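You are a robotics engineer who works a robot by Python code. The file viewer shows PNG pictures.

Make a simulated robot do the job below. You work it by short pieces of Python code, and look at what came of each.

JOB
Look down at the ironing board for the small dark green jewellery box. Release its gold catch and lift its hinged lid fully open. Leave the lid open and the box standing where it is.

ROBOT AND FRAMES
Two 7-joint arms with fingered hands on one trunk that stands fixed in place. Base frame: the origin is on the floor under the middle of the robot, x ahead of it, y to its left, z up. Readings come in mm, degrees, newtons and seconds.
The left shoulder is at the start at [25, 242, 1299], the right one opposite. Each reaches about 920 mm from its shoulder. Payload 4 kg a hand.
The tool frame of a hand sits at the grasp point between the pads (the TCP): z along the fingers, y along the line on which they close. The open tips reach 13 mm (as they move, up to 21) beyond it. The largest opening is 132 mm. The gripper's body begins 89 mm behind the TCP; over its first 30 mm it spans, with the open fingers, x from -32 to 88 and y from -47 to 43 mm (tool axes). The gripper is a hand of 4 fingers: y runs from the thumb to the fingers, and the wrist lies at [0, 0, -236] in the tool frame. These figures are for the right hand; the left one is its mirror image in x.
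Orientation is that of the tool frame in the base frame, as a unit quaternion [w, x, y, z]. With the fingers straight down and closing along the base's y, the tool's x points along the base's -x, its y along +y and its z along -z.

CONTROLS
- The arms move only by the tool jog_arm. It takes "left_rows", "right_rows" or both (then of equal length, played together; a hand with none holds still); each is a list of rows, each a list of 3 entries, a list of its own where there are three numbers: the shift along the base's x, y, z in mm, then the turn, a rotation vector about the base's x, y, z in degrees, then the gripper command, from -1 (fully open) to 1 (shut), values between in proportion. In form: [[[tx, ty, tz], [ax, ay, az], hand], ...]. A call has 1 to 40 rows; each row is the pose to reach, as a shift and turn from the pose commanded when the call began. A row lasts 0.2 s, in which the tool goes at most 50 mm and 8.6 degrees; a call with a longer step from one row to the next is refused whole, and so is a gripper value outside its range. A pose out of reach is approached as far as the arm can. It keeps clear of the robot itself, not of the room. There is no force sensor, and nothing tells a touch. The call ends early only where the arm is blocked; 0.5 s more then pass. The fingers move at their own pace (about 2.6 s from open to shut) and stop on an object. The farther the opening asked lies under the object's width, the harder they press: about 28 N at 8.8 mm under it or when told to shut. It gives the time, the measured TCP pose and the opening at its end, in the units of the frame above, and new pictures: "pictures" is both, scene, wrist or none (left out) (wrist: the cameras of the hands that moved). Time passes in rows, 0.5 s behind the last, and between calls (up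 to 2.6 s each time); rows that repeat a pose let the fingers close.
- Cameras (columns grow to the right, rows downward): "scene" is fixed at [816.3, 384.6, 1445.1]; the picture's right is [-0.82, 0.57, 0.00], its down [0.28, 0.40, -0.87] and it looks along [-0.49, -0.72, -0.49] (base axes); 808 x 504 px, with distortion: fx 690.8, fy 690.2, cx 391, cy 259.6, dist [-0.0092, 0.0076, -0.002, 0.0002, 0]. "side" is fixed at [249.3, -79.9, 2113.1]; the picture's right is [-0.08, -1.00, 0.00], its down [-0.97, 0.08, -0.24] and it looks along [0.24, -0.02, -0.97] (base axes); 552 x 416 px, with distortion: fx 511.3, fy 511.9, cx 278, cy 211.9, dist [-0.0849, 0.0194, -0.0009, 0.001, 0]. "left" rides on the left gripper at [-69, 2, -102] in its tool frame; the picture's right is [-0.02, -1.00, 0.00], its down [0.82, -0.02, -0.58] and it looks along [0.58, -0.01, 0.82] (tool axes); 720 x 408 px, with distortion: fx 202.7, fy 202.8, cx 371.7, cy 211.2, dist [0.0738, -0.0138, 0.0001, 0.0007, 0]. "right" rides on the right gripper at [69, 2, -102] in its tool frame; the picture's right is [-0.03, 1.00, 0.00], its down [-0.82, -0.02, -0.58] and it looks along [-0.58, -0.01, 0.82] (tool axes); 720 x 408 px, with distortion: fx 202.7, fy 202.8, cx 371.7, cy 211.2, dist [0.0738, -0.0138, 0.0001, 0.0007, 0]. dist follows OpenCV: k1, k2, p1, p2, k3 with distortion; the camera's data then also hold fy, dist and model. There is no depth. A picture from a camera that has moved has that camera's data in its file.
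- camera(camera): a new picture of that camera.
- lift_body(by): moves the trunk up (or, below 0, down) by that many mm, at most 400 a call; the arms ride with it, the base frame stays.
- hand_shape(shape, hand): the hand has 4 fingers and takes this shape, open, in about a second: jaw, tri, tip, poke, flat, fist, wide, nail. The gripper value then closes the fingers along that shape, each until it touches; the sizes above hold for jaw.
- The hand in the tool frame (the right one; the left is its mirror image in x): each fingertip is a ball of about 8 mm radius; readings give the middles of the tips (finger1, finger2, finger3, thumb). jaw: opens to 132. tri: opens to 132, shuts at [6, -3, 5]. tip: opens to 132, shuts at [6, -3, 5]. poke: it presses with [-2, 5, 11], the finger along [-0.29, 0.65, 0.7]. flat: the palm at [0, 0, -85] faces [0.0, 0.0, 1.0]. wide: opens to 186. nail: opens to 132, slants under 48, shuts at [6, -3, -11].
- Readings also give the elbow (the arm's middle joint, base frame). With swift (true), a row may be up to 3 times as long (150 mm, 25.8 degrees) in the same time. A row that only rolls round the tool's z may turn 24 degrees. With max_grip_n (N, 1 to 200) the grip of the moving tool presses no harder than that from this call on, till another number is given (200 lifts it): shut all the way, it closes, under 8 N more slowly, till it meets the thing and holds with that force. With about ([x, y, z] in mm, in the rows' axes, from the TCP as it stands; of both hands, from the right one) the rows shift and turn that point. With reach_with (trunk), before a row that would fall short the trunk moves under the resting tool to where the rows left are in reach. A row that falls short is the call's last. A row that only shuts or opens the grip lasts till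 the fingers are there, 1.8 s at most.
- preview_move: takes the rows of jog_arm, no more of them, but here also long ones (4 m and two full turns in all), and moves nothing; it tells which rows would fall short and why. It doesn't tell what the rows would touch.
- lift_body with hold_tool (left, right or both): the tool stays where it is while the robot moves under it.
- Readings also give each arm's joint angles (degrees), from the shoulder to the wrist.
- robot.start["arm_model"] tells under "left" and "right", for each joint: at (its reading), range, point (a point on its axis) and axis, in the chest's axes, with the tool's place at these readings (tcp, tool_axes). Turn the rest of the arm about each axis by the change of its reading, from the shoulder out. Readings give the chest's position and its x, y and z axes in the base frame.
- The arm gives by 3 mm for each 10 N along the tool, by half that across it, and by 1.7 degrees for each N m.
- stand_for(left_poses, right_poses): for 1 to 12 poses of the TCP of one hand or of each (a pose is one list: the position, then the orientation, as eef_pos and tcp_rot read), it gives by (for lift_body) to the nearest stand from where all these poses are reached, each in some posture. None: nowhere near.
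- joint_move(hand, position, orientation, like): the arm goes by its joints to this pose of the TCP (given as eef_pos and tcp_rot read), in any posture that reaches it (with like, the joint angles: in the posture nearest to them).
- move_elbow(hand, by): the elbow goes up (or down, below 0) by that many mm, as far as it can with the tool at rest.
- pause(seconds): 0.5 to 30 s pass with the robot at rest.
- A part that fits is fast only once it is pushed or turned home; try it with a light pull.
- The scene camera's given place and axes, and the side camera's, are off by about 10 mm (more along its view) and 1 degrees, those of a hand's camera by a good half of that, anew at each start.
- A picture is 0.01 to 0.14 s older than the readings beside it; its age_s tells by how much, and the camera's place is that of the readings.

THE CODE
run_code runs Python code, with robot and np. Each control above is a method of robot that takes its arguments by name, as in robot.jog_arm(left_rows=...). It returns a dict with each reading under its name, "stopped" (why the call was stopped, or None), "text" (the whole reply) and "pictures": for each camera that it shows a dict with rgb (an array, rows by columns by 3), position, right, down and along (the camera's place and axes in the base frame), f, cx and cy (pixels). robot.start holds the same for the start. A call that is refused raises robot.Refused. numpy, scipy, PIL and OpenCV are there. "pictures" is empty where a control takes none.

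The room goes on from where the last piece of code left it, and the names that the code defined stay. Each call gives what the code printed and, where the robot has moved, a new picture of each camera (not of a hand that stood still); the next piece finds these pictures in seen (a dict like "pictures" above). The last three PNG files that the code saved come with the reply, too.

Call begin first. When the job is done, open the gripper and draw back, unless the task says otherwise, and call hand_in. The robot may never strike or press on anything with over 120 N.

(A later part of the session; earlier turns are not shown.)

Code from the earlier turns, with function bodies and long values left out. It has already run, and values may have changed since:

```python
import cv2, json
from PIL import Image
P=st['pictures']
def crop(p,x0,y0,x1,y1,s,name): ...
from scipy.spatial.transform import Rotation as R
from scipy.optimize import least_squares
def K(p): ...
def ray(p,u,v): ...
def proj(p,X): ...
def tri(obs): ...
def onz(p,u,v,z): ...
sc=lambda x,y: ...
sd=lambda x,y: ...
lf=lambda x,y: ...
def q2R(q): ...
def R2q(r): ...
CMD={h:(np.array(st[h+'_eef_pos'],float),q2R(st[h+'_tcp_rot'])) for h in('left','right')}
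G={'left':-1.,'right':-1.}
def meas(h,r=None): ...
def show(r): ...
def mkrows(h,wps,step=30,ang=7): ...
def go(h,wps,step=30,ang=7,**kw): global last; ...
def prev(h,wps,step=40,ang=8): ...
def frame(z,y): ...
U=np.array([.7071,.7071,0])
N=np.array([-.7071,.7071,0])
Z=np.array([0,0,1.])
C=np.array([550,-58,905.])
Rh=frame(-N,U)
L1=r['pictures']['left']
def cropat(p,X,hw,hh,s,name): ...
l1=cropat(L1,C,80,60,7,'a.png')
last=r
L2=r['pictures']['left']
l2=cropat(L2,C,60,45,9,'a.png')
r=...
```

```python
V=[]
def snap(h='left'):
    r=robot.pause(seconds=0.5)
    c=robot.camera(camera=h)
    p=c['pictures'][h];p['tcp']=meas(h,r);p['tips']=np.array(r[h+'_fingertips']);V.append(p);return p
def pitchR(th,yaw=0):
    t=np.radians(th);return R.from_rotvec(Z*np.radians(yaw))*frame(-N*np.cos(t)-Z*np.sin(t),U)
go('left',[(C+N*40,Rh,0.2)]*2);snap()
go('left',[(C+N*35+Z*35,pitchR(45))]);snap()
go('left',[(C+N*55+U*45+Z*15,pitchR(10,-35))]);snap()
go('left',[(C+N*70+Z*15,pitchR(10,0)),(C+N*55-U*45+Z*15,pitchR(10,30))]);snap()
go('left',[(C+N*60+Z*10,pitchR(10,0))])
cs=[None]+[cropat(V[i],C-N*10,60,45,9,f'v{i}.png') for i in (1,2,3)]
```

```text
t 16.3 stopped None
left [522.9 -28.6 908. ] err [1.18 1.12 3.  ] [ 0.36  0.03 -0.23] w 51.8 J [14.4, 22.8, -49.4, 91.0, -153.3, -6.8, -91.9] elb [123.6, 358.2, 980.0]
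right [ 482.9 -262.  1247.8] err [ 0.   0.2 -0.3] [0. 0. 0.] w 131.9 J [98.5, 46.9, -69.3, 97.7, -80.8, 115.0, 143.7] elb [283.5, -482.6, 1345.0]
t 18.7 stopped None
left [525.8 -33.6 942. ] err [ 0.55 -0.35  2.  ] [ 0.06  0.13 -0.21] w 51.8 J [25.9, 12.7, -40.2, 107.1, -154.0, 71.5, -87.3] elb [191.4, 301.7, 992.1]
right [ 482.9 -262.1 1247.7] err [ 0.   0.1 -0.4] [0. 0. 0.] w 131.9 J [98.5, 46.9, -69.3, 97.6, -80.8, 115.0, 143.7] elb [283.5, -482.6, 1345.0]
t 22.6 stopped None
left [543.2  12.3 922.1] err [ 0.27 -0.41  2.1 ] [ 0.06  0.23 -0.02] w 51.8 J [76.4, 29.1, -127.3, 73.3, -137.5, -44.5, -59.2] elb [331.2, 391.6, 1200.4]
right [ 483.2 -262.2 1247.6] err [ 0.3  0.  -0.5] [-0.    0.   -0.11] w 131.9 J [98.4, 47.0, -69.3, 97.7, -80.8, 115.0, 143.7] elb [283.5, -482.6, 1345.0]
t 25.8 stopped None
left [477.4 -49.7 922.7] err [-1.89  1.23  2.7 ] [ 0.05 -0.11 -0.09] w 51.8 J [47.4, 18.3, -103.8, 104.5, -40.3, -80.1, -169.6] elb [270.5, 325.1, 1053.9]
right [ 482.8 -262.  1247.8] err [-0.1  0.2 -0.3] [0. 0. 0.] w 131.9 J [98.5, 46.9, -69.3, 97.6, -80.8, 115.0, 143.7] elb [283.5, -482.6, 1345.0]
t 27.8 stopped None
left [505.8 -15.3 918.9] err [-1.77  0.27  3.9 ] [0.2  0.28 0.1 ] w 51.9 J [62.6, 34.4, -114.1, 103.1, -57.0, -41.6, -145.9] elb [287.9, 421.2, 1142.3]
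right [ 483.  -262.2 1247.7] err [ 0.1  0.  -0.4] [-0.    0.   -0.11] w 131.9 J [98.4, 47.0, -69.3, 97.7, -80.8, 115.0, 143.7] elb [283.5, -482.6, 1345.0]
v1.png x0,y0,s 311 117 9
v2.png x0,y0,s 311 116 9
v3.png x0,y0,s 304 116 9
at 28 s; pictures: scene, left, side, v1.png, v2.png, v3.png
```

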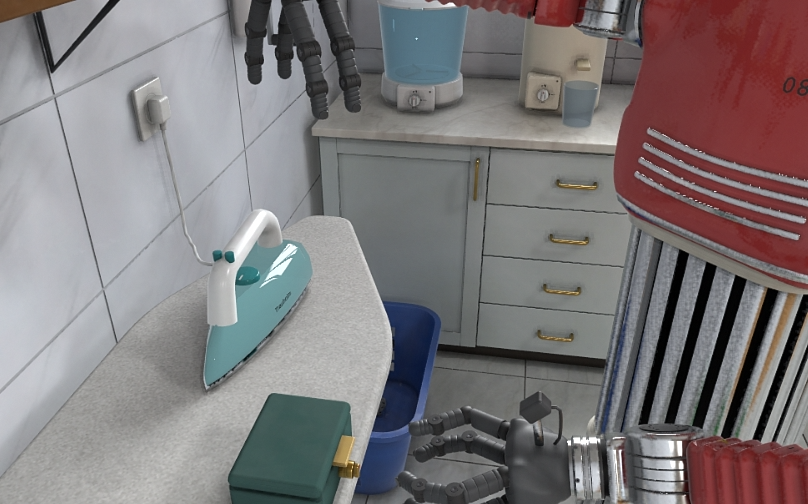

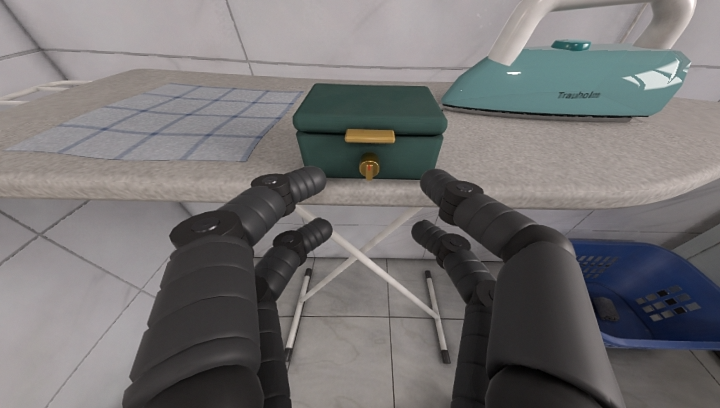

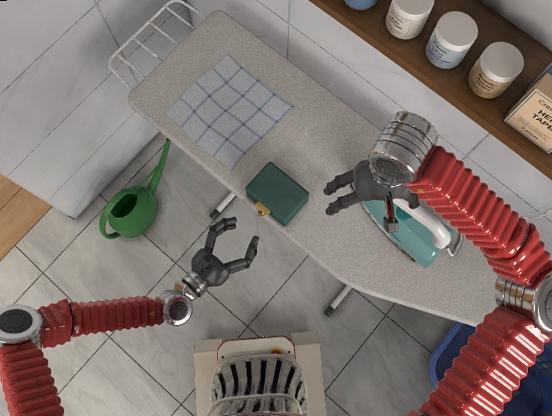

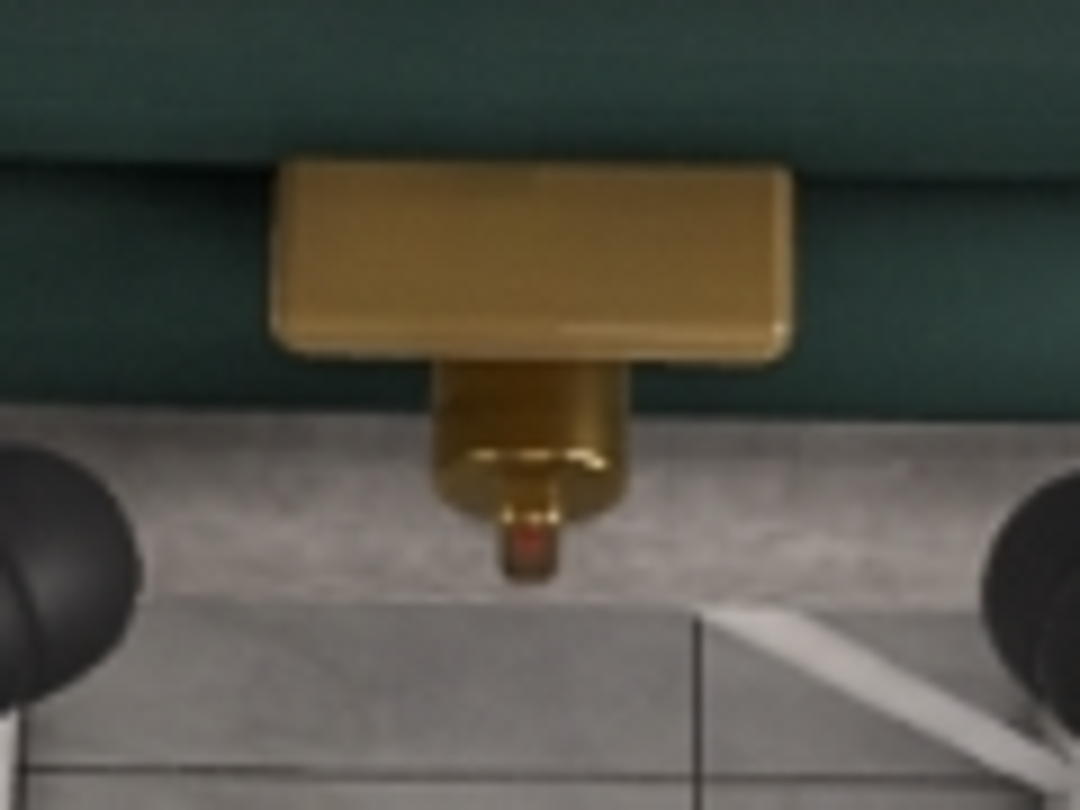

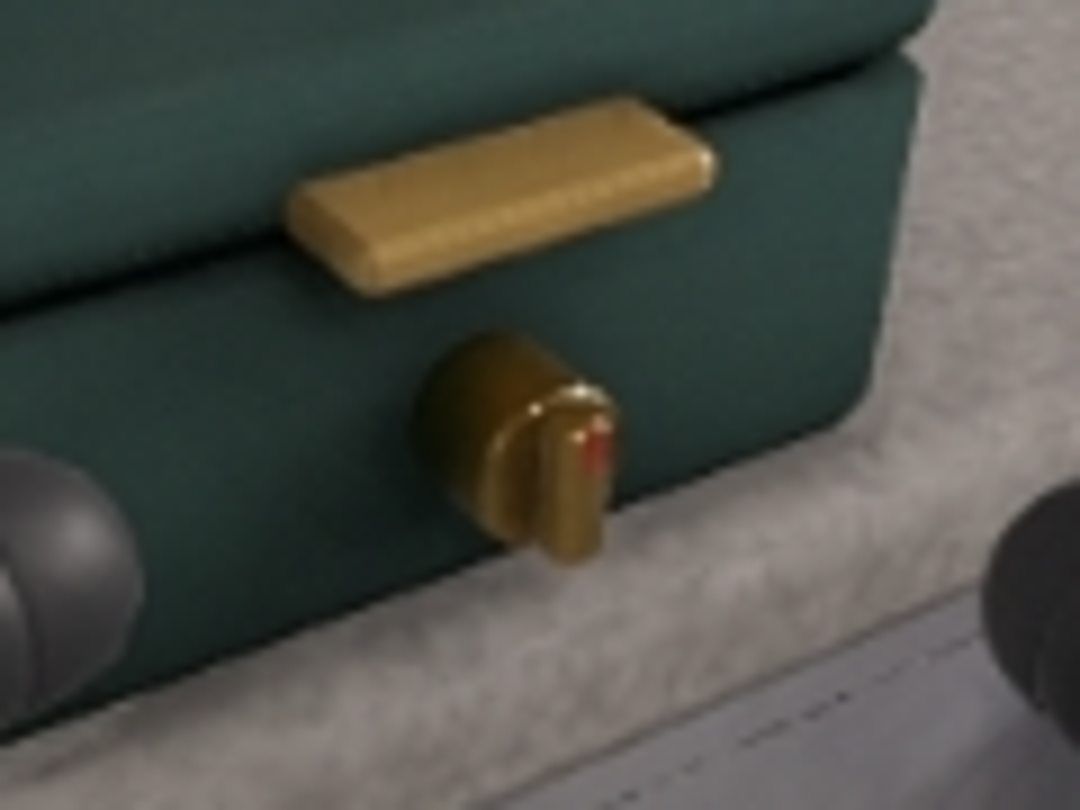

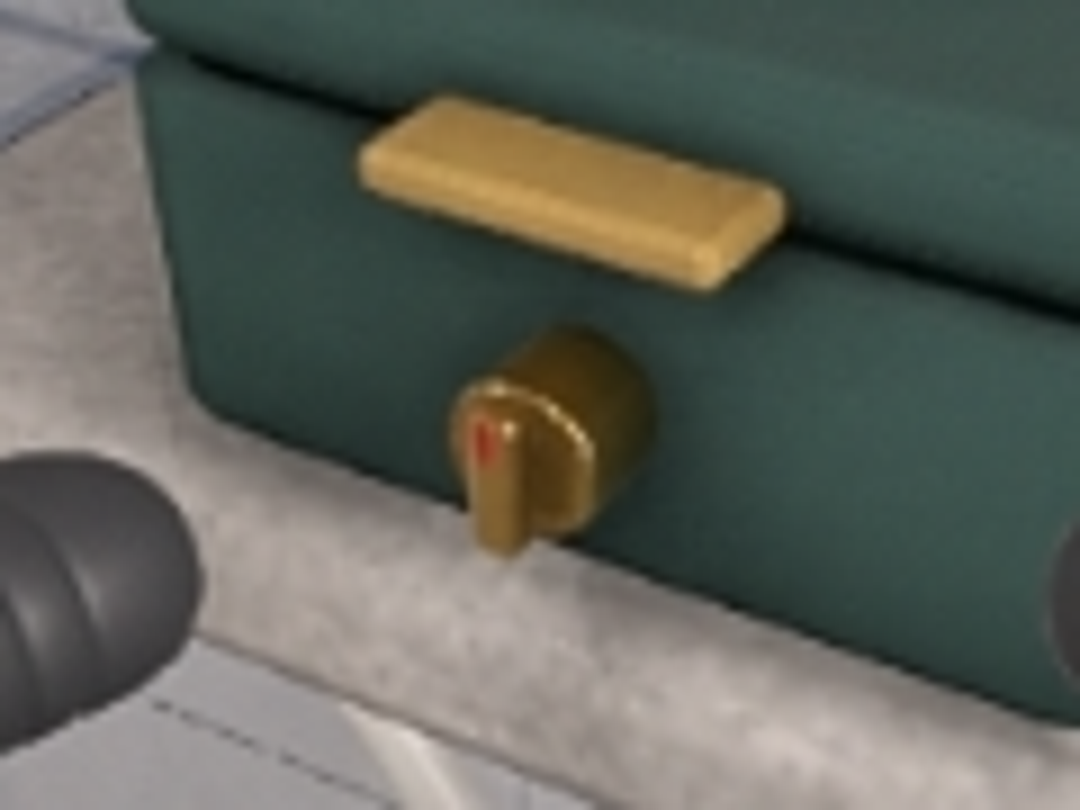

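```python
names=['red','barbot','toL','toR','tiL','tiR']
obs={ 'l1':(l1,[(540,418),(538,515),(382,238),(700,243),(398,187),(690,192)]),
'l2':(l2,[(524,410),(522,548),(280,133),(778,140),(310,54),(755,62)]),
'v1':(cs[1],[(530,543),(528,582),(272,340),(793,349),(285,158),(787,165)]),
'v2':(cs[2],[(597,450),(586,560),(372,275),(716,168),(297,188),(632,97)]),
'v3':(cs[3],[(485,441),(490,553),(360,168),(708,272),(443,96),(778,188)])}
def corr(p,x):
    M=np.stack([p['right'],p['down'],p['along']],1);q=dict(p)
    q['position']=p['position']+M@x[:3];M2=M@R.from_rotvec(np.radians(x[3:6])).as_matrix()
    q['right'],q['down'],q['along']=M2.T;return q
X0=np.array([tri([f(*pts[i]) for f,pts in obs.values()])[0] for i in range(6)])
print(X0,[tri([f(*pts[i]) for f,pts in obs.values()])[1] for i in range(6)])
def res(x):
    X=x[6:].reshape(-1,3);o=[]
    for f,pts in obs.values():
        p=corr(f(0,0)[0],x[:6]);uv=np.array([f(*a)[1:] for a in pts])
        o+=list(((proj(p,X)-uv)/0.8).ravel())
    return np.r_[o,x[:3]/4,x[3:6]/0.5]
s=least_squares(res,np.r_[np.zeros(6),X0.ravel()]);HE=s.x[:6];X=s.x[6:].reshape(-1,3)
print(HE,np.sqrt(np.mean(s.fun**2)))
for n,x in zip(names,X):print(n,x,'U,N,z',(x-C)@U,(x-C)@N,x[2])
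# overlay the fingertips
def overlay(p,name,pts=(),box=(270,110,480,270),s=5,he=None):
    q=corr(p,HE if he is None else he);x0,y0,x1,y1=box
    im=np.array(Image.fromarray(p['rgb'][y0:y1,x0:x1]).resize(((x1-x0)*s,(y1-y0)*s),Image.BICUBIC))
    f=lambda uv:(int((uv[0]-x0+.5)*s),int((uv[1]-y0+.5)*s))
    if 'tips' in p:
        t,rr=p['tcp']
        for w in t+rr.apply(p['tips']):
            d=(w-q['position'])@q['along'];cv2.circle(im,f(proj(q,w)[0]),int(7.5*202.7/d*s),(0,255,0),1)
    for w in pts: cv2.circle(im,f(proj(q,w)[0]),3,(255,0,255),-1)
    Image.fromarray(im).save(name)
overlay(V[0],'a.png',X);overlay(V[1],'b.png',X)
```

```text
[[550.17 -55.61 906.64]
 [550.74 -56.08 892.67]
 [570.94 -47.75 926.32]
 [542.37 -76.25 926.62]
 [580.33 -58.34 928.6 ]
 [552.7  -85.94 928.79]] [[1.3, 0.5, 1.1, 0.7, 1.1], [1.3, 0.6, 1.0, 0.8, 0.9], [1.5, 0.4, 0.6, 1.0, 1.3], [1.4, 0.4, 1.3, 0.8, 0.2], [1.3, 0.3, 0.7, 0.6, 1.1], [1.3, 0.4, 1.0, 0.4, 0.5]]
[-1.39 -2.95 -0.13 -0.26  0.44  0.33] 0.7939015006678841
red [550.72 -56.33 908.63] U,N,z 1.688206289130101 0.6759626575491618 908.6261412680641
barbot [551.27 -56.83 894.65] U,N,z 1.7247208204508855 -0.07436769975105627 894.6514013544877
toL [571.36 -48.63 928.34] U,N,z 21.72522312991749 -8.48081042142499 928.3352032647218
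toR [542.82 -76.89 928.52] U,N,z -18.434600056557297 -8.28233434884085 928.5201763496098
tiL [580.52 -59.19 930.57] U,N,z 20.738407679951578 -22.418309353948224 930.5651184826459
tiR [553.03 -86.59 930.63] U,N,z -18.075999544754303 -22.354158804485017 930.632343868373
at 28 s; pictures: a.png, b.png
```

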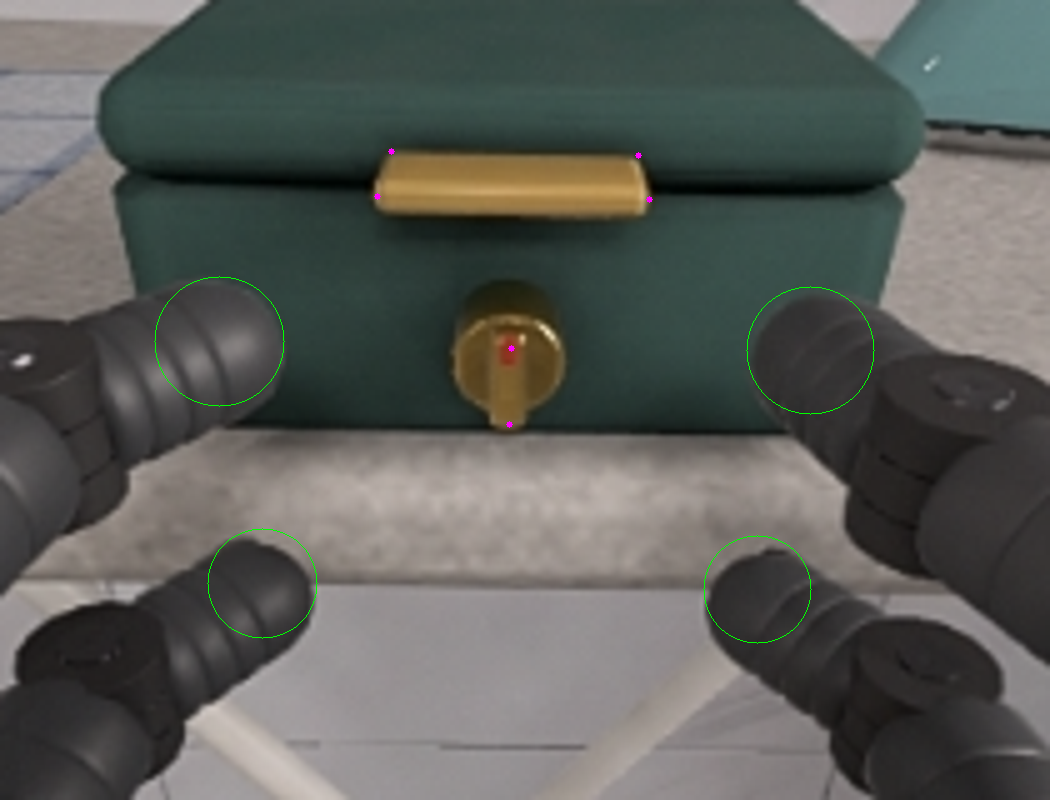

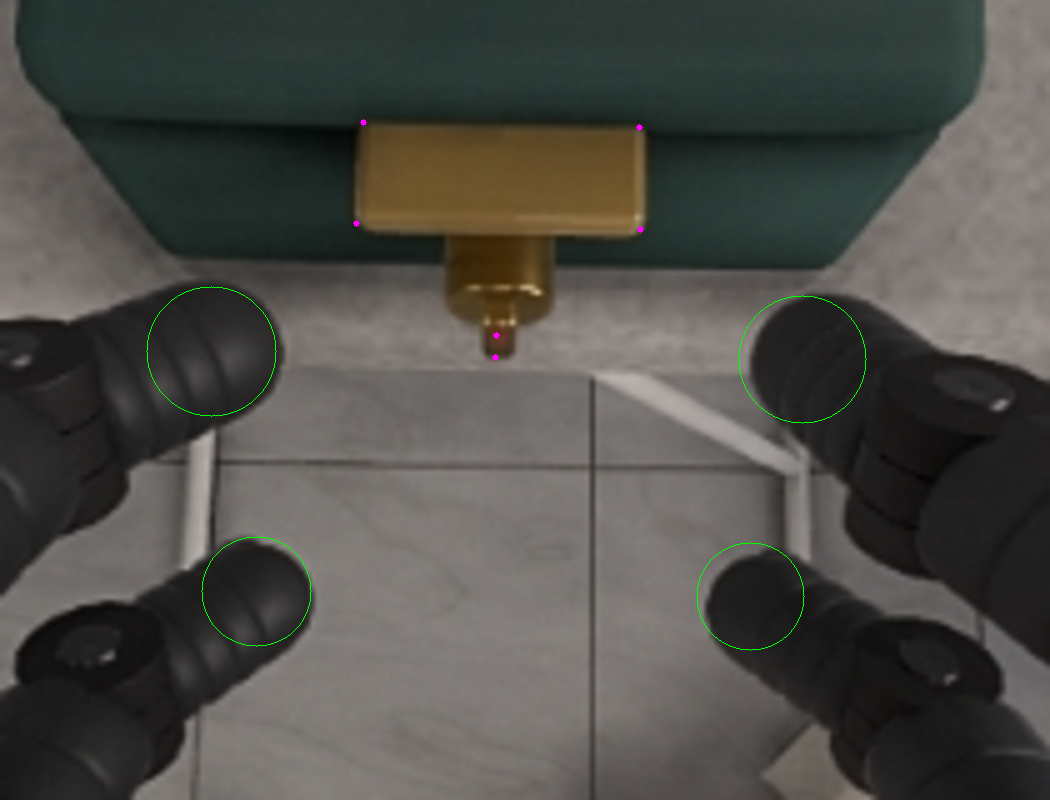

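```python
def ov(i,x,y): return (corr(V[i],HE),270+x/5-.5,110+y/5-.5)
def cc(f,x,y):
    p,u,v=f(x,y);return (corr(p,HE),u,v)
def loc(X): return np.array([(X-C)@U,(X-C)@N,X[2]])
print('box bottom',loc(tri([ov(0,509,431),ov(1,499,264)])[0]))
print('hub front left',loc(tri([cc(l2,423,430),cc(cs[1],437,487),cc(cs[2],487,487)])[0]))
print('hub front right',loc(tri([cc(l2,623,433),cc(cs[1],627,490),cc(cs[3],590,478)])[0]))
print('seam',loc(tri([ov(0,300,183),ov(1,270,122)])[0]))
for nm,o in (('V0 edge',ov(0,509,584)),('V1 edge',ov(1,499,371)),('L1 edge',cc(l1,540,724)),('left0',(corr(P['left'],HE),420+195/7,385/7))):
    a,d=ray(*o)
    print(nm,[(z,round(float(loc(a+d*(z-a[2])/d[2])[1]),1)) for z in(880,875,870,865,860,855)])
for i in (0,1):
    for nm,(x,y) in {0:{'L':(99,105),'R':(925,125)},1:{'L':(17,20),'R':(985,50)}}[i].items():
        a,d=ray(*ov(i,x,y));t=(-29-(a-C)@N)/(d@N);print(i,nm,loc(a+d*t))
for nm,o in (('backL',sc(120,610)),('backR',sc(368,117)),('frontL',sc(660,700)),('frontR',sc(825,175))):print(nm,loc(onz(*o,939)))
Image.fromarray(V[1]['rgb']).resize((1440,816),Image.BICUBIC).save('a.png')
```

```text
box bottom [  1.26 -23.65 879.03]
hub front left [ 10.17  -5.82 903.52]
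hub front right [ -7.3   -6.23 903.15]
seam [ 35.69 -25.62 924.3 ]
V0 edge [(880, 22.4), (875, 16.4), (870, 10.5), (865, 4.5), (860, -1.4), (855, -7.3)]
V1 edge [(880, -2.2), (875, -3.7), (870, -5.2), (865, -6.7), (860, -8.3), (855, -9.8)]
L1 edge [(880, 29.8), (875, 22.3), (870, 14.9), (865, 7.4), (860, -0.1), (855, -7.5)]
left0 [(880, -7.0), (875, -8.1), (870, -9.2), (865, -10.4), (860, -11.5), (855, -12.7)]
0 L [ 66.74 -29.   934.48]
0 R [-64.38 -29.   933.57]
1 L [ 63.9  -29.   940.66]
1 R [-62.93 -29.   938.46]
backL [  61.38 -114.83  939.  ]
backR [ -61.06 -115.52  939.  ]
frontL [ 63.36 -24.68 939.  ]
frontR [-60.97 -28.34 939.  ]
at 28 s; pictures: a.png
```

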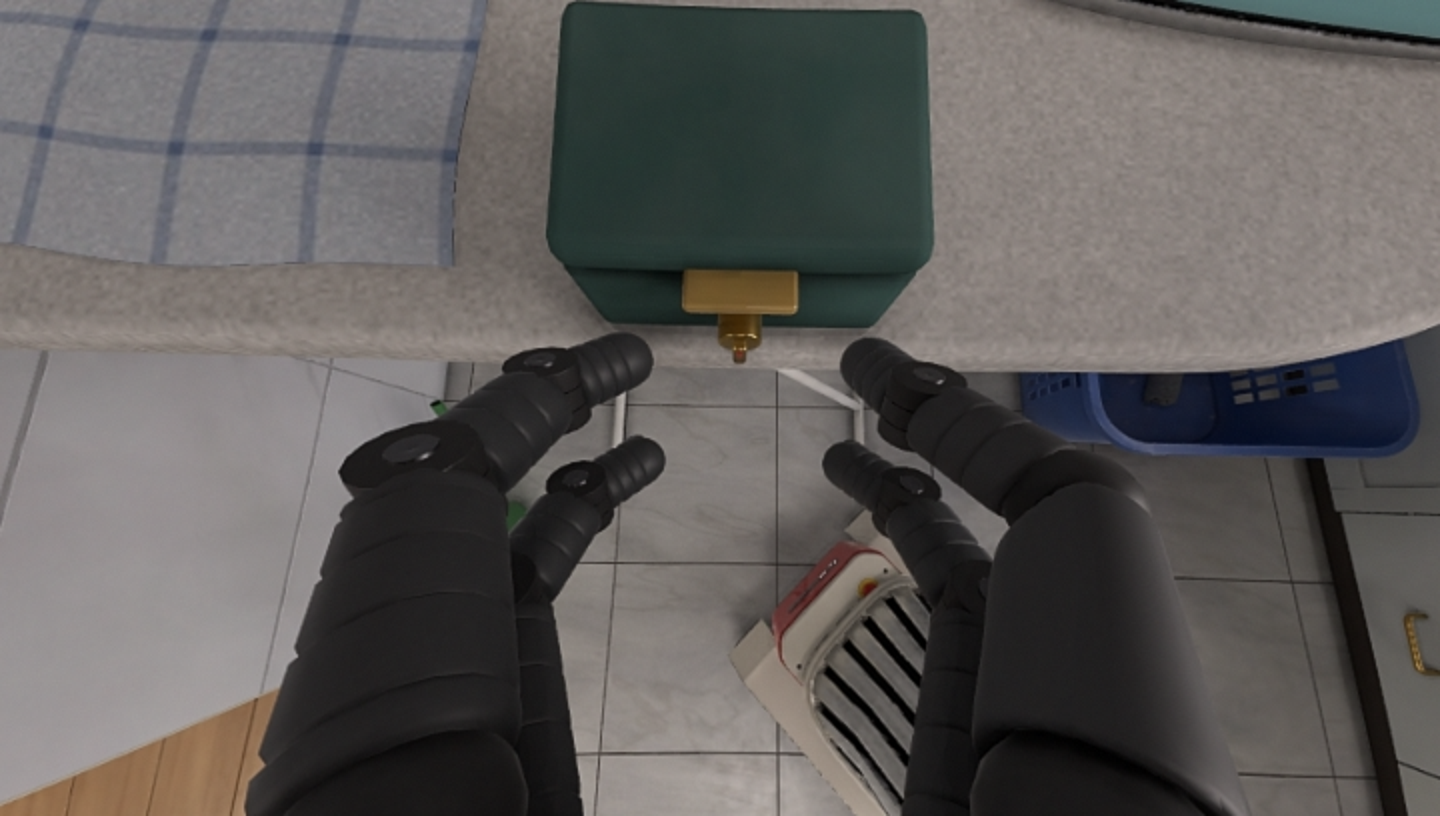

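```python
def W(u,n,z): return np.array([C[0],C[1],0])+U*u+N*n+Z*z
TIP=np.array([-17.5,0,5])
KU,KZ=1.5,903.3
def kpose(phi,n,th=30,u=None,z=None):
    rr=R.from_rotvec(-N*np.radians(phi))*pitchR(th)
    return W(KU if u is None else u,n,KZ if z is None else z)-rr.apply(TIP),rr
OFF={'left':np.zeros(3),'right':np.zeros(3)}
def servo(h,p,rr,g=None,it=2,step=30,ang=7,**kw):
    g=G[h] if g is None else g
    for i in range(it):
        r=go(h,[(p+OFF[h],rr,g)],step=step,ang=ang,**kw)
        e=meas(h)[0]-p
        if r['stopped'] or np.linalg.norm(e)<0.6: break
        if i<it-1: OFF[h]=OFF[h]-e
    return r
def show(r):
    print('t',r['clock'],'stopped',r['stopped'],end=' | ')
    h='left';p,q=meas(h,r)
    print('tip',loc(p+q.apply(TIP)),'err',p-CMD[h][0],np.degrees((q*CMD[h][1].inv()).as_rotvec()),'w',r[h+'_gripper_width'],'J',r[h+'_joint angles'])
servo('left',*kpose(0,25),g=0.5,it=3)
prev('left',[kpose(a,-11) for a in (0,15,30,45,60)])
prev('left',[kpose(a,-11) for a in (0,-15,-30,-45,-60)])
print(last['text'])
p=snap();overlay(p,'a.png',[W(KU,-11,KZ)])
```

```text
t 28.8 stopped None | tip [  2.42  27.17 905.18] err [-0.83  2.21  1.86] [-0.09 -0.04 -0.27] w 31.9 J [77.3, 26.8, -123.3, 102.9, -19.4, -36.0, -162.1]
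t 29.5 stopped None | tip [  0.87  22.71 903.47] err [0.33 0.13 2.01] [-0.09  0.02  0.  ] w 31.3 J [77.2, 26.1, -123.2, 102.3, -19.2, -36.0, -162.0]
t 30.1 stopped None | tip [  2.35  25.91 902.79] err [0.3  1.34 1.47] [-0.12 -0.07  0.02] w 31.3 J [77.1, 26.6, -123.2, 102.6, -19.5, -36.0, -162.0]
9 left hand would fall short: row 7, 8, 9 (row 7: joint 3, 7 at its end (1 is at the shoulder); short by 1.0 mm and 4.0 degrees; another posture of the arm reaches the last pose; with reach_with the robot looks for a place from which the rows are in reach)
left fingertips at the last pose, as now bent (base frame): [[567.0, -57.0, 927.0], [573.0, -25.0, 911.0], [556.0, -42.0, 869.0], [550.0, -74.0, 885.0]]
9 every row is in reach
left fingertips at the last pose, as now bent (base frame): [[567.0, -57.0, 885.0], [535.0, -63.0, 869.0], [518.0, -80.0, 911.0], [550.0, -73.0, 927.0]]
clock: 30.1
left_eef_pos: [524.1, -28.8, 890.1]
left_tcp_rot: [0.463, 0.331, 0.8, -0.192]
left_gripper_width: 31.3
left_shape: tip
left_fingertips: [[-18.8, 24.6, 5.6], [18.2, 24.0, 4.9], [18.3, -24.2, 4.6], [-18.1, -24.1, 5.3]]
left_joint angles: [77.1, 26.6, -123.2, 102.6, -19.5, -36.0, -162.0]
left_elbow: [339.4, 378.5, 1205.9]
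right_eef_pos: [483.0, -262.0, 1247.7]
right_tcp_rot: [-0.001, 0.0, 1.0, 0.0]
right_gripper_width: 131.9
right_shape: jaw
right_fingertips: [[17.7, 74.4, 4.9], [-17.6, 74.4, 5.0], [-18.1, -73.4, 5.0], [18.3, -74.7, 5.5]]
right_joint angles: [98.4, 47.0, -69.3, 97.7, -80.8, 115.0, 143.7]
right_elbow: [283.5, -482.6, 1345.0]
left joints allow a turn about the tool's z of: [40.0, -320.0]
trunk travel left (down, up): [-525.0, 230.0]
chest position: [6.0, -0.2, 1298.9]
chest axes: [[0.9998, -0.0001, -0.0211], [0.0, 1.0, -0.0001], [0.0211, 0.0001, 0.9998]]
at 31 s; pictures: scene, left, side, a.png
```

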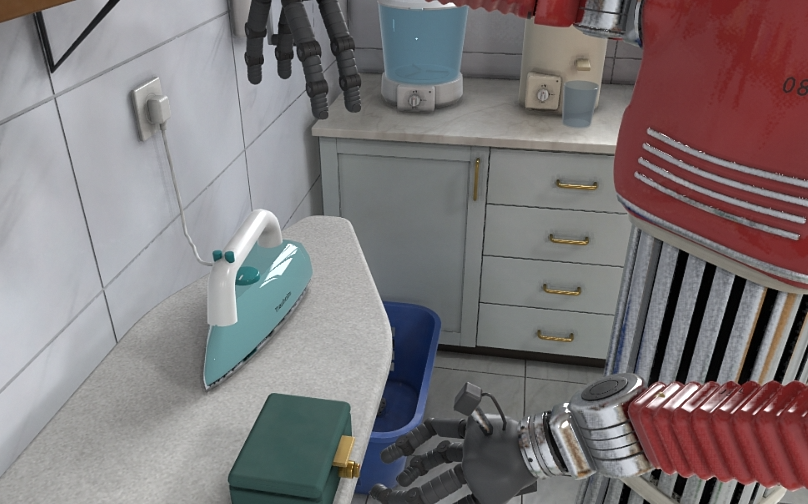

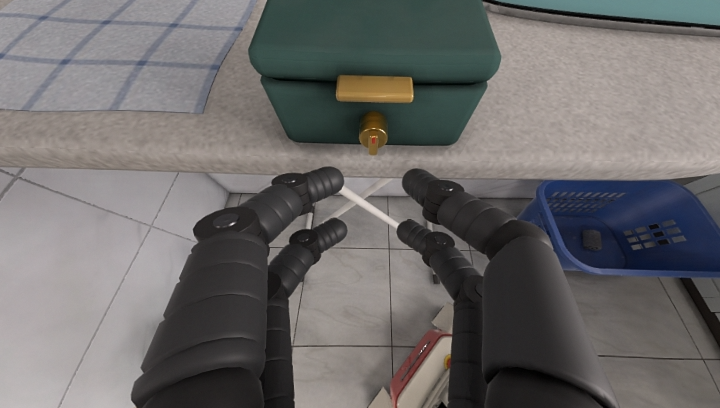

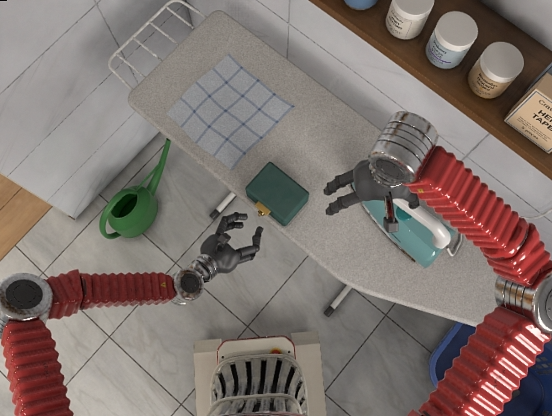

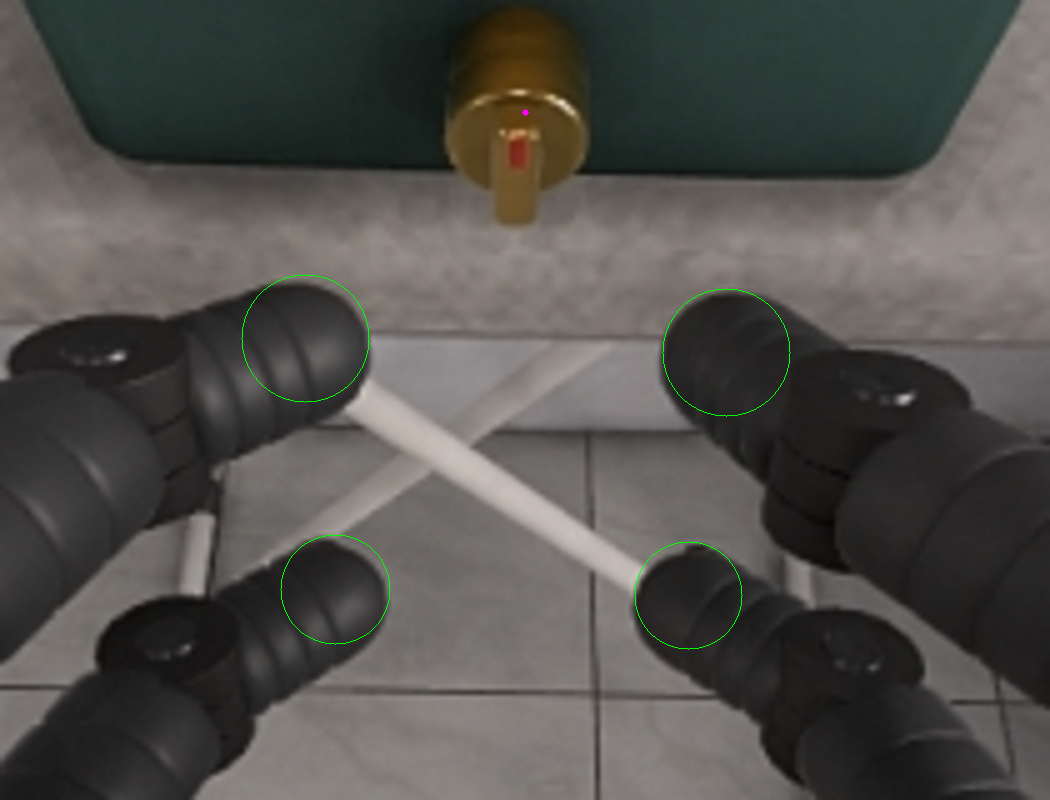

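```python
p,rr=kpose(0,110,z=960)
go('left',[(p,rr)])
r=robot.joint_move(hand='left',position=p.tolist(),orientation=R2q(rr),like=[15,20,-42,110,-155,50,-85]);last=r;CMD['left']=(p,rr);show(r)
servo('left',*kpose(0,25),it=2)
prev('left',[kpose(a,-11) for a in (0,15,30,45,60)])
prev('left',[kpose(a,-11) for a in (0,-15,-30,-45,-60)])
print(last['text'])
```

```text
t 31.9 stopped None | tip [  2.51 108.58 963.19] err [ 1.77 -0.29  3.16] [-0.09 -0.14 -0.11] w 31.3 J [85.1, 39.6, -127.8, 123.0, -18.4, -41.5, -166.1]
t 36.2 stopped None | tip [  2.52 110.42 960.72] err [0.37 1.01 0.76] [-0.08  0.3  -0.06] w 31.3 J [10.4, 30.7, -38.0, 122.9, -153.3, 48.1, -84.5]
t 37.4 stopped None | tip [  2.35  24.85 900.32] err [ 1.    0.64 -0.93] [-0.03  0.28 -0.15] w 31.3 J [17.5, 19.6, -43.6, 102.4, -155.1, 40.3, -88.9]
t 37.8 stopped None | tip [  1.71  26.48 903.52] err [ 0.06  1.85 -0.68] [-0.03  0.28 -0.15] w 31.3 J [17.7, 19.6, -43.5, 102.8, -155.1, 40.8, -88.7]
9 left hand would fall short: row 4, 5, 6, 7, 8, 9 (row 4: the arm would meet the robot's body; short by 2.0 mm and 10.0 degrees; another posture of the arm reaches the last pose; with reach_with the robot looks for a place from which the rows are in reach)
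left fingertips at the last pose, as now bent (base frame): [[567.0, -57.0, 924.0], [574.0, -25.0, 909.0], [557.0, -42.0, 867.0], [550.0, -74.0, 883.0]]
9 every row is in reach
left fingertips at the last pose, as now bent (base frame): [[568.0, -56.0, 883.0], [536.0, -63.0, 867.0], [519.0, -79.0, 909.0], [551.0, -73.0, 924.0]]
clock: 37.8
left_eef_pos: [523.2, -28.8, 890.9]
left_tcp_rot: [0.46, 0.332, 0.801, -0.193]
left_gripper_width: 31.3
left_shape: tip
left_fingertips: [[-18.8, 24.6, 5.6], [18.2, 24.0, 4.9], [18.3, -24.2, 4.6], [-18.1, -24.1, 5.3]]
left_joint angles: [17.7, 19.6, -43.5, 102.8, -155.1, 40.8, -88.7]
left_elbow: [143.8, 343.7, 979.2]
right_eef_pos: [482.9, -262.1, 1247.8]
right_tcp_rot: [-0.001, 0.0, 1.0, 0.0]
right_gripper_width: 131.9
right_shape: jaw
right_fingertips: [[17.7, 74.4, 4.9], [-17.6, 74.4, 5.0], [-18.1, -73.4, 5.0], [18.3, -74.7, 5.5]]
right_joint angles: [98.6, 46.9, -69.3, 97.6, -80.7, 115.1, 143.7]
right_elbow: [284.2, -481.9, 1341.5]
left joints allow a turn about the tool's z of: [110.0, -90.0]
trunk travel left (down, up): [-525.0, 230.0]
chest position: [6.2, -0.3, 1297.1]
chest axes: [[0.9998, 0.0, -0.0212], [0.0, 1.0, 0.0], [0.0212, 0.0, 0.9998]]
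at 38 s; pictures: scene, side
```

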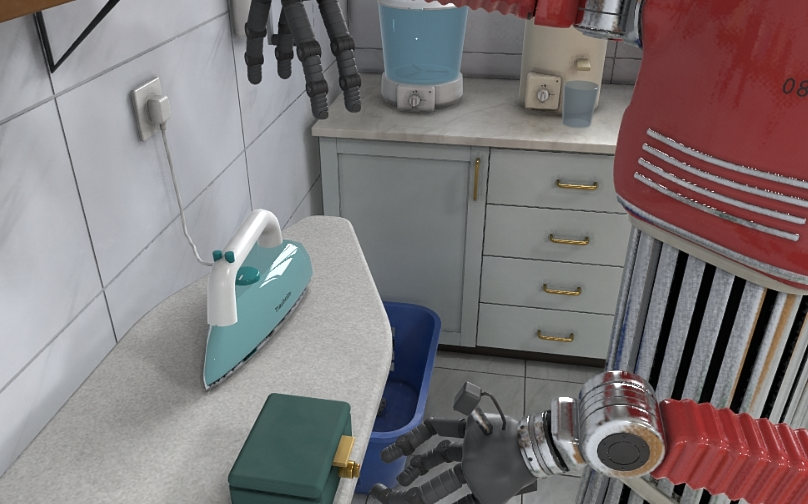

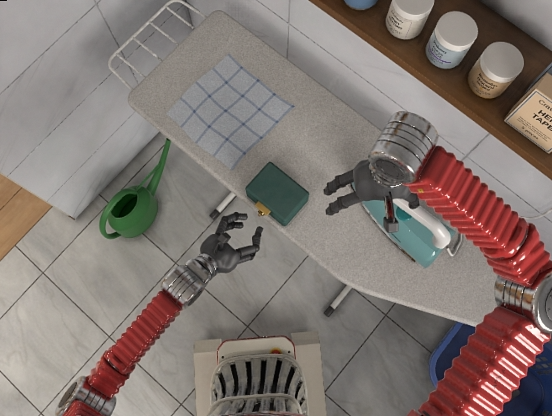

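```python
r=robot.move_elbow(hand='left',by=70);last=r;show(r);print(r['left_elbow'])
for th in (30,25):
    prev('left',[kpose(a,-11,th) for a in (0,15,30,45,60)])
    prev('left',[kpose(a,-11,th) for a in (0,-15,-30,-45,-60)])
```

```text
t 39.1 stopped None | tip [  2.01  25.51 904.33] err [0.96 1.35 0.12] [-0.03  0.17  0.02] w 31.3 J [29.8, 28.2, -60.9, 102.9, -162.7, 35.3, -65.3]
[196.4, 387.3, 1020.3]
9 left hand would fall short: row 4, 5, 6, 7, 8, 9 (row 4: the arm would meet the robot's body; short by 2.0 mm and 10.0 degrees; another posture of the arm reaches the last pose; with reach_with the robot looks for a place from which the rows are in reach)
left fingertips at the last pose, as now bent (base frame): [[567.0, -57.0, 924.0], [574.0, -25.0, 909.0], [557.0, -42.0, 867.0], [550.0, -74.0, 883.0]]
9 every row is in reach
left fingertips at the last pose, as now bent (base frame): [[568.0, -56.0, 883.0], [536.0, -63.0, 867.0], [519.0, -79.0, 909.0], [551.0, -73.0, 924.0]]
9 left hand would fall short: row 5, 6, 7, 8, 9 (row 5: the arm would meet the robot's body; short by 1.0 mm and 6.0 degrees; another posture of the arm reaches the last pose; with reach_with the robot looks for a place from which the rows are in reach)
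left fingertips at the last pose, as now bent (base frame): [[567.0, -57.0, 924.0], [576.0, -26.0, 908.0], [559.0, -43.0, 866.0], [550.0, -74.0, 883.0]]
9 every row is in reach
left fingertips at the last pose, as now bent (base frame): [[568.0, -56.0, 883.0], [537.0, -65.0, 866.0], [520.0, -82.0, 908.0], [551.0, -73.0, 924.0]]
at 39 s; pictures: scene, side
```

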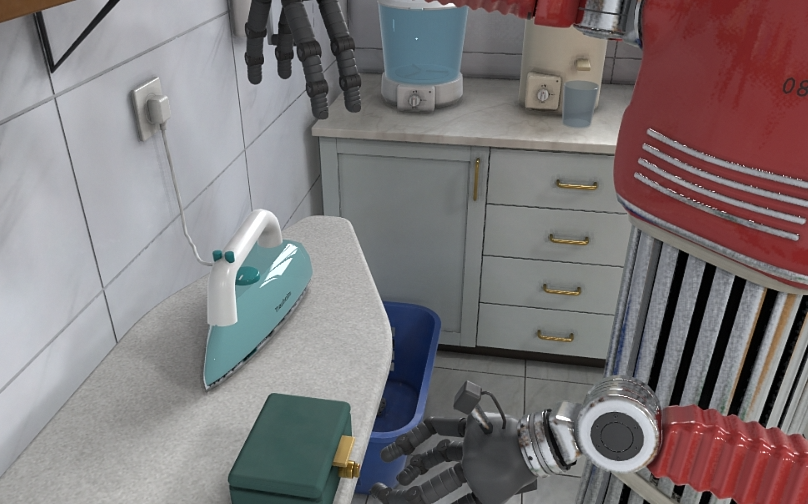

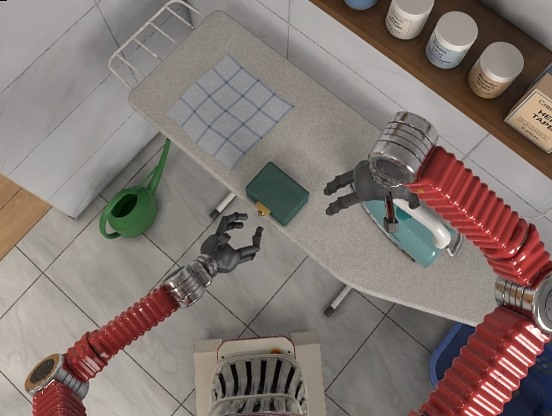

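```python
r=robot.move_elbow(hand='left',by=-50);last=r;show(r)
OFF['left']=np.zeros(3)
servo('left',*kpose(-20,15),it=2)
servo('left',*kpose(-20,-11),it=2,step=10)
p=snap();overlay(p,'a.png',[W(KU,-11,KZ),W(KU,-6,KZ),X[0]])
crop(robot.camera(camera='scene')['pictures']['scene'],280,404,430,504,7,'b.png')
```

```text
t 40.1 stopped None | tip [  1.77  25.57 904.43] err [0.76 1.25 0.22] [-0.05  0.22 -0.19] w 31.3 J [17.3, 19.2, -43.0, 102.9, -155.0, 41.1, -89.3]
t 41.3 stopped None | tip [  2.17  15.53 904.25] err [0.16 0.84 0.89] [-0.11 -0.22 -0.08] w 31.3 J [21.2, 20.5, -43.0, 96.9, -132.1, 37.7, -89.0]
t 41.8 stopped None | tip [  1.26  15.26 903.69] err [-0.19  0.89  1.28] [ 0.08 -0.01 -0.08] w 31.3 J [21.2, 20.4, -43.1, 96.7, -132.2, 37.5, -89.1]
t 42.8 stopped None | tip [  1.37 -10.91 902.19] err [ 0.03  0.87 -0.22] [ 0.03 -0.02 -0.22] w 31.3 J [24.1, 17.1, -44.0, 92.0, -132.3, 37.3, -89.6]
t 43.0 stopped None | tip [  1.23 -10.91 902.39] err [-0.2   0.8  -1.12] [ 0.03 -0.02 -0.22] w 31.3 J [24.1, 17.1, -44.0, 92.0, -132.4, 37.3, -89.6]
at 44 s; pictures: scene, left, side, a.png, b.png
```

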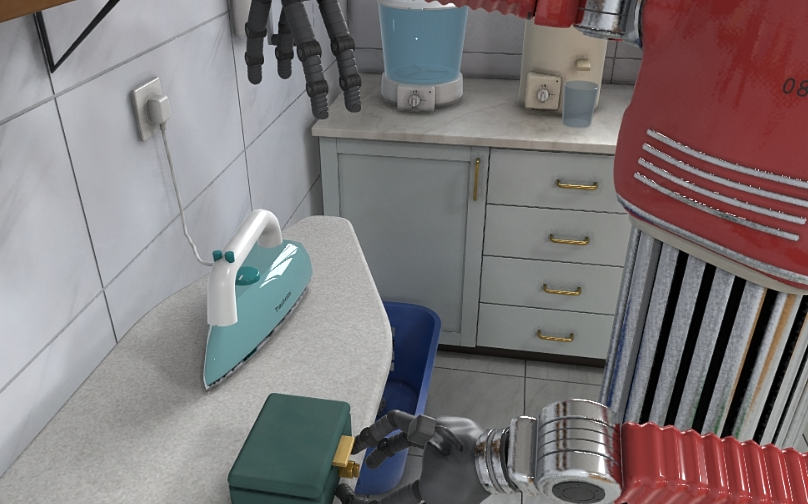

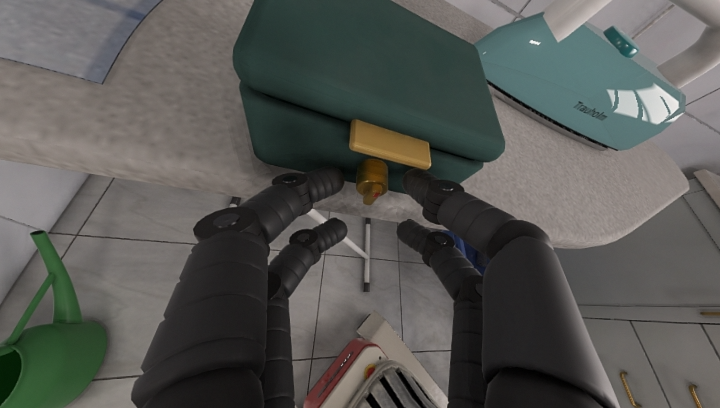

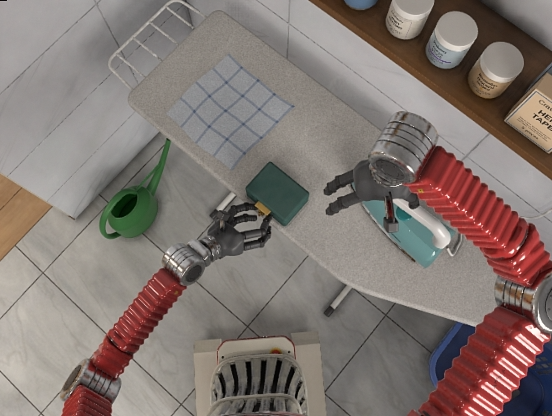

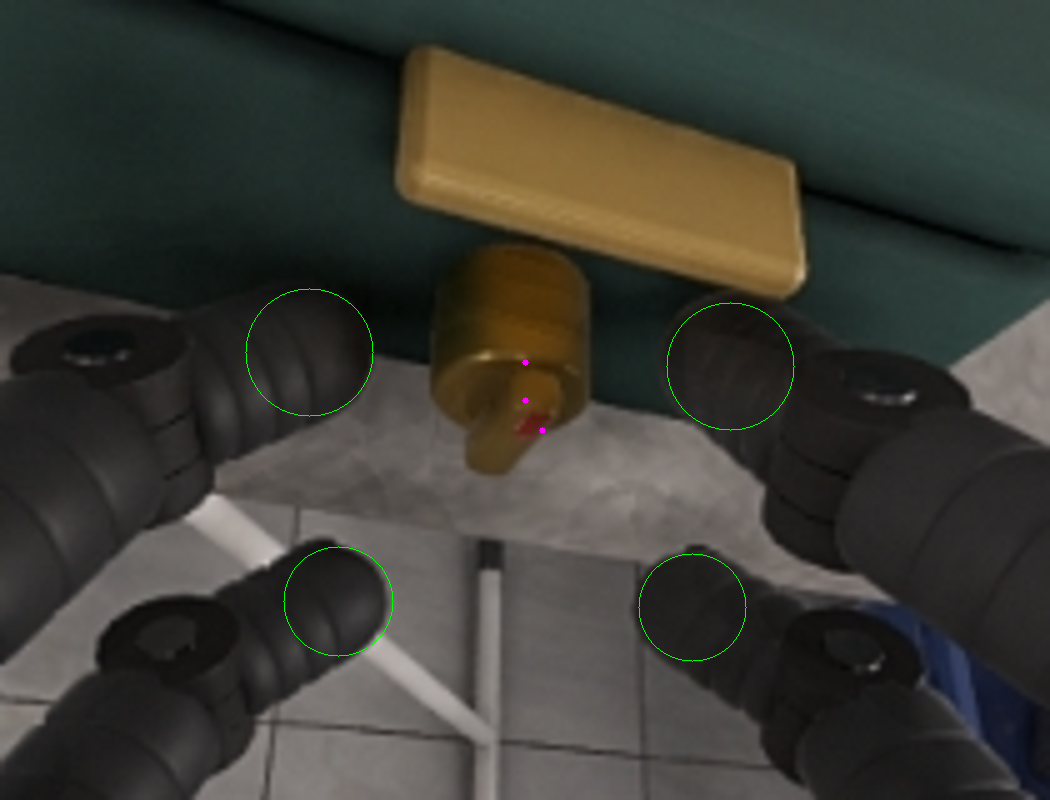

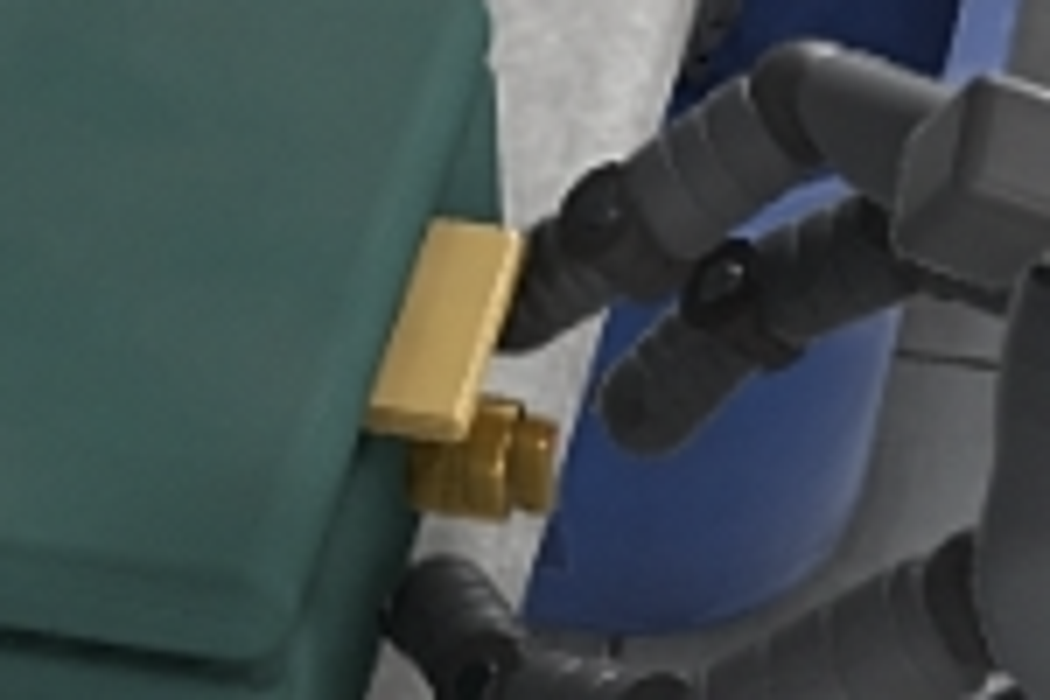

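```python
KU=2.2;KZ=903.2
p,rr=kpose(-20,-11)
go('left',[(p+OFF['left'],rr,0.5)])
r=go('left',[(p+OFF['left'],rr,1.0)]*6,max_grip_n=6);print(r['left_fingertips'])
q=snap();print(q['tips']);overlay(q,'a.png',[W(KU,-11,KZ),W(KU,-6,KZ),X[0]])
```

```text
t 44.1 stopped None | tip [  1.68 -10.9  902.29] err [-0.4   0.61 -1.12] [ 0.08 -0.01 -0.08] w 31.3 J [24.2, 17.1, -44.0, 92.0, -132.3, 37.3, -89.6]
t 45.8 stopped None | tip [  2.36 -11.47 902.69] err [ 0.5   0.71 -0.72] [ 0.03 -0.02 -0.22] w 9.9 J [24.2, 17.1, -44.0, 92.0, -132.2, 37.3, -89.7]
[[-17.5, 15.4, 5.2], [18.0, 6.3, 4.2], [17.9, -5.6, 4.3], [-17.5, -15.0, 4.7]]
[[-17.5  15.4   5.2]
 [ 18.    6.3   4.2]
 [ 17.9  -5.6   4.3]
 [-17.9 -14.7   4.6]]
at 46 s; pictures: scene, left, side, a.png
```

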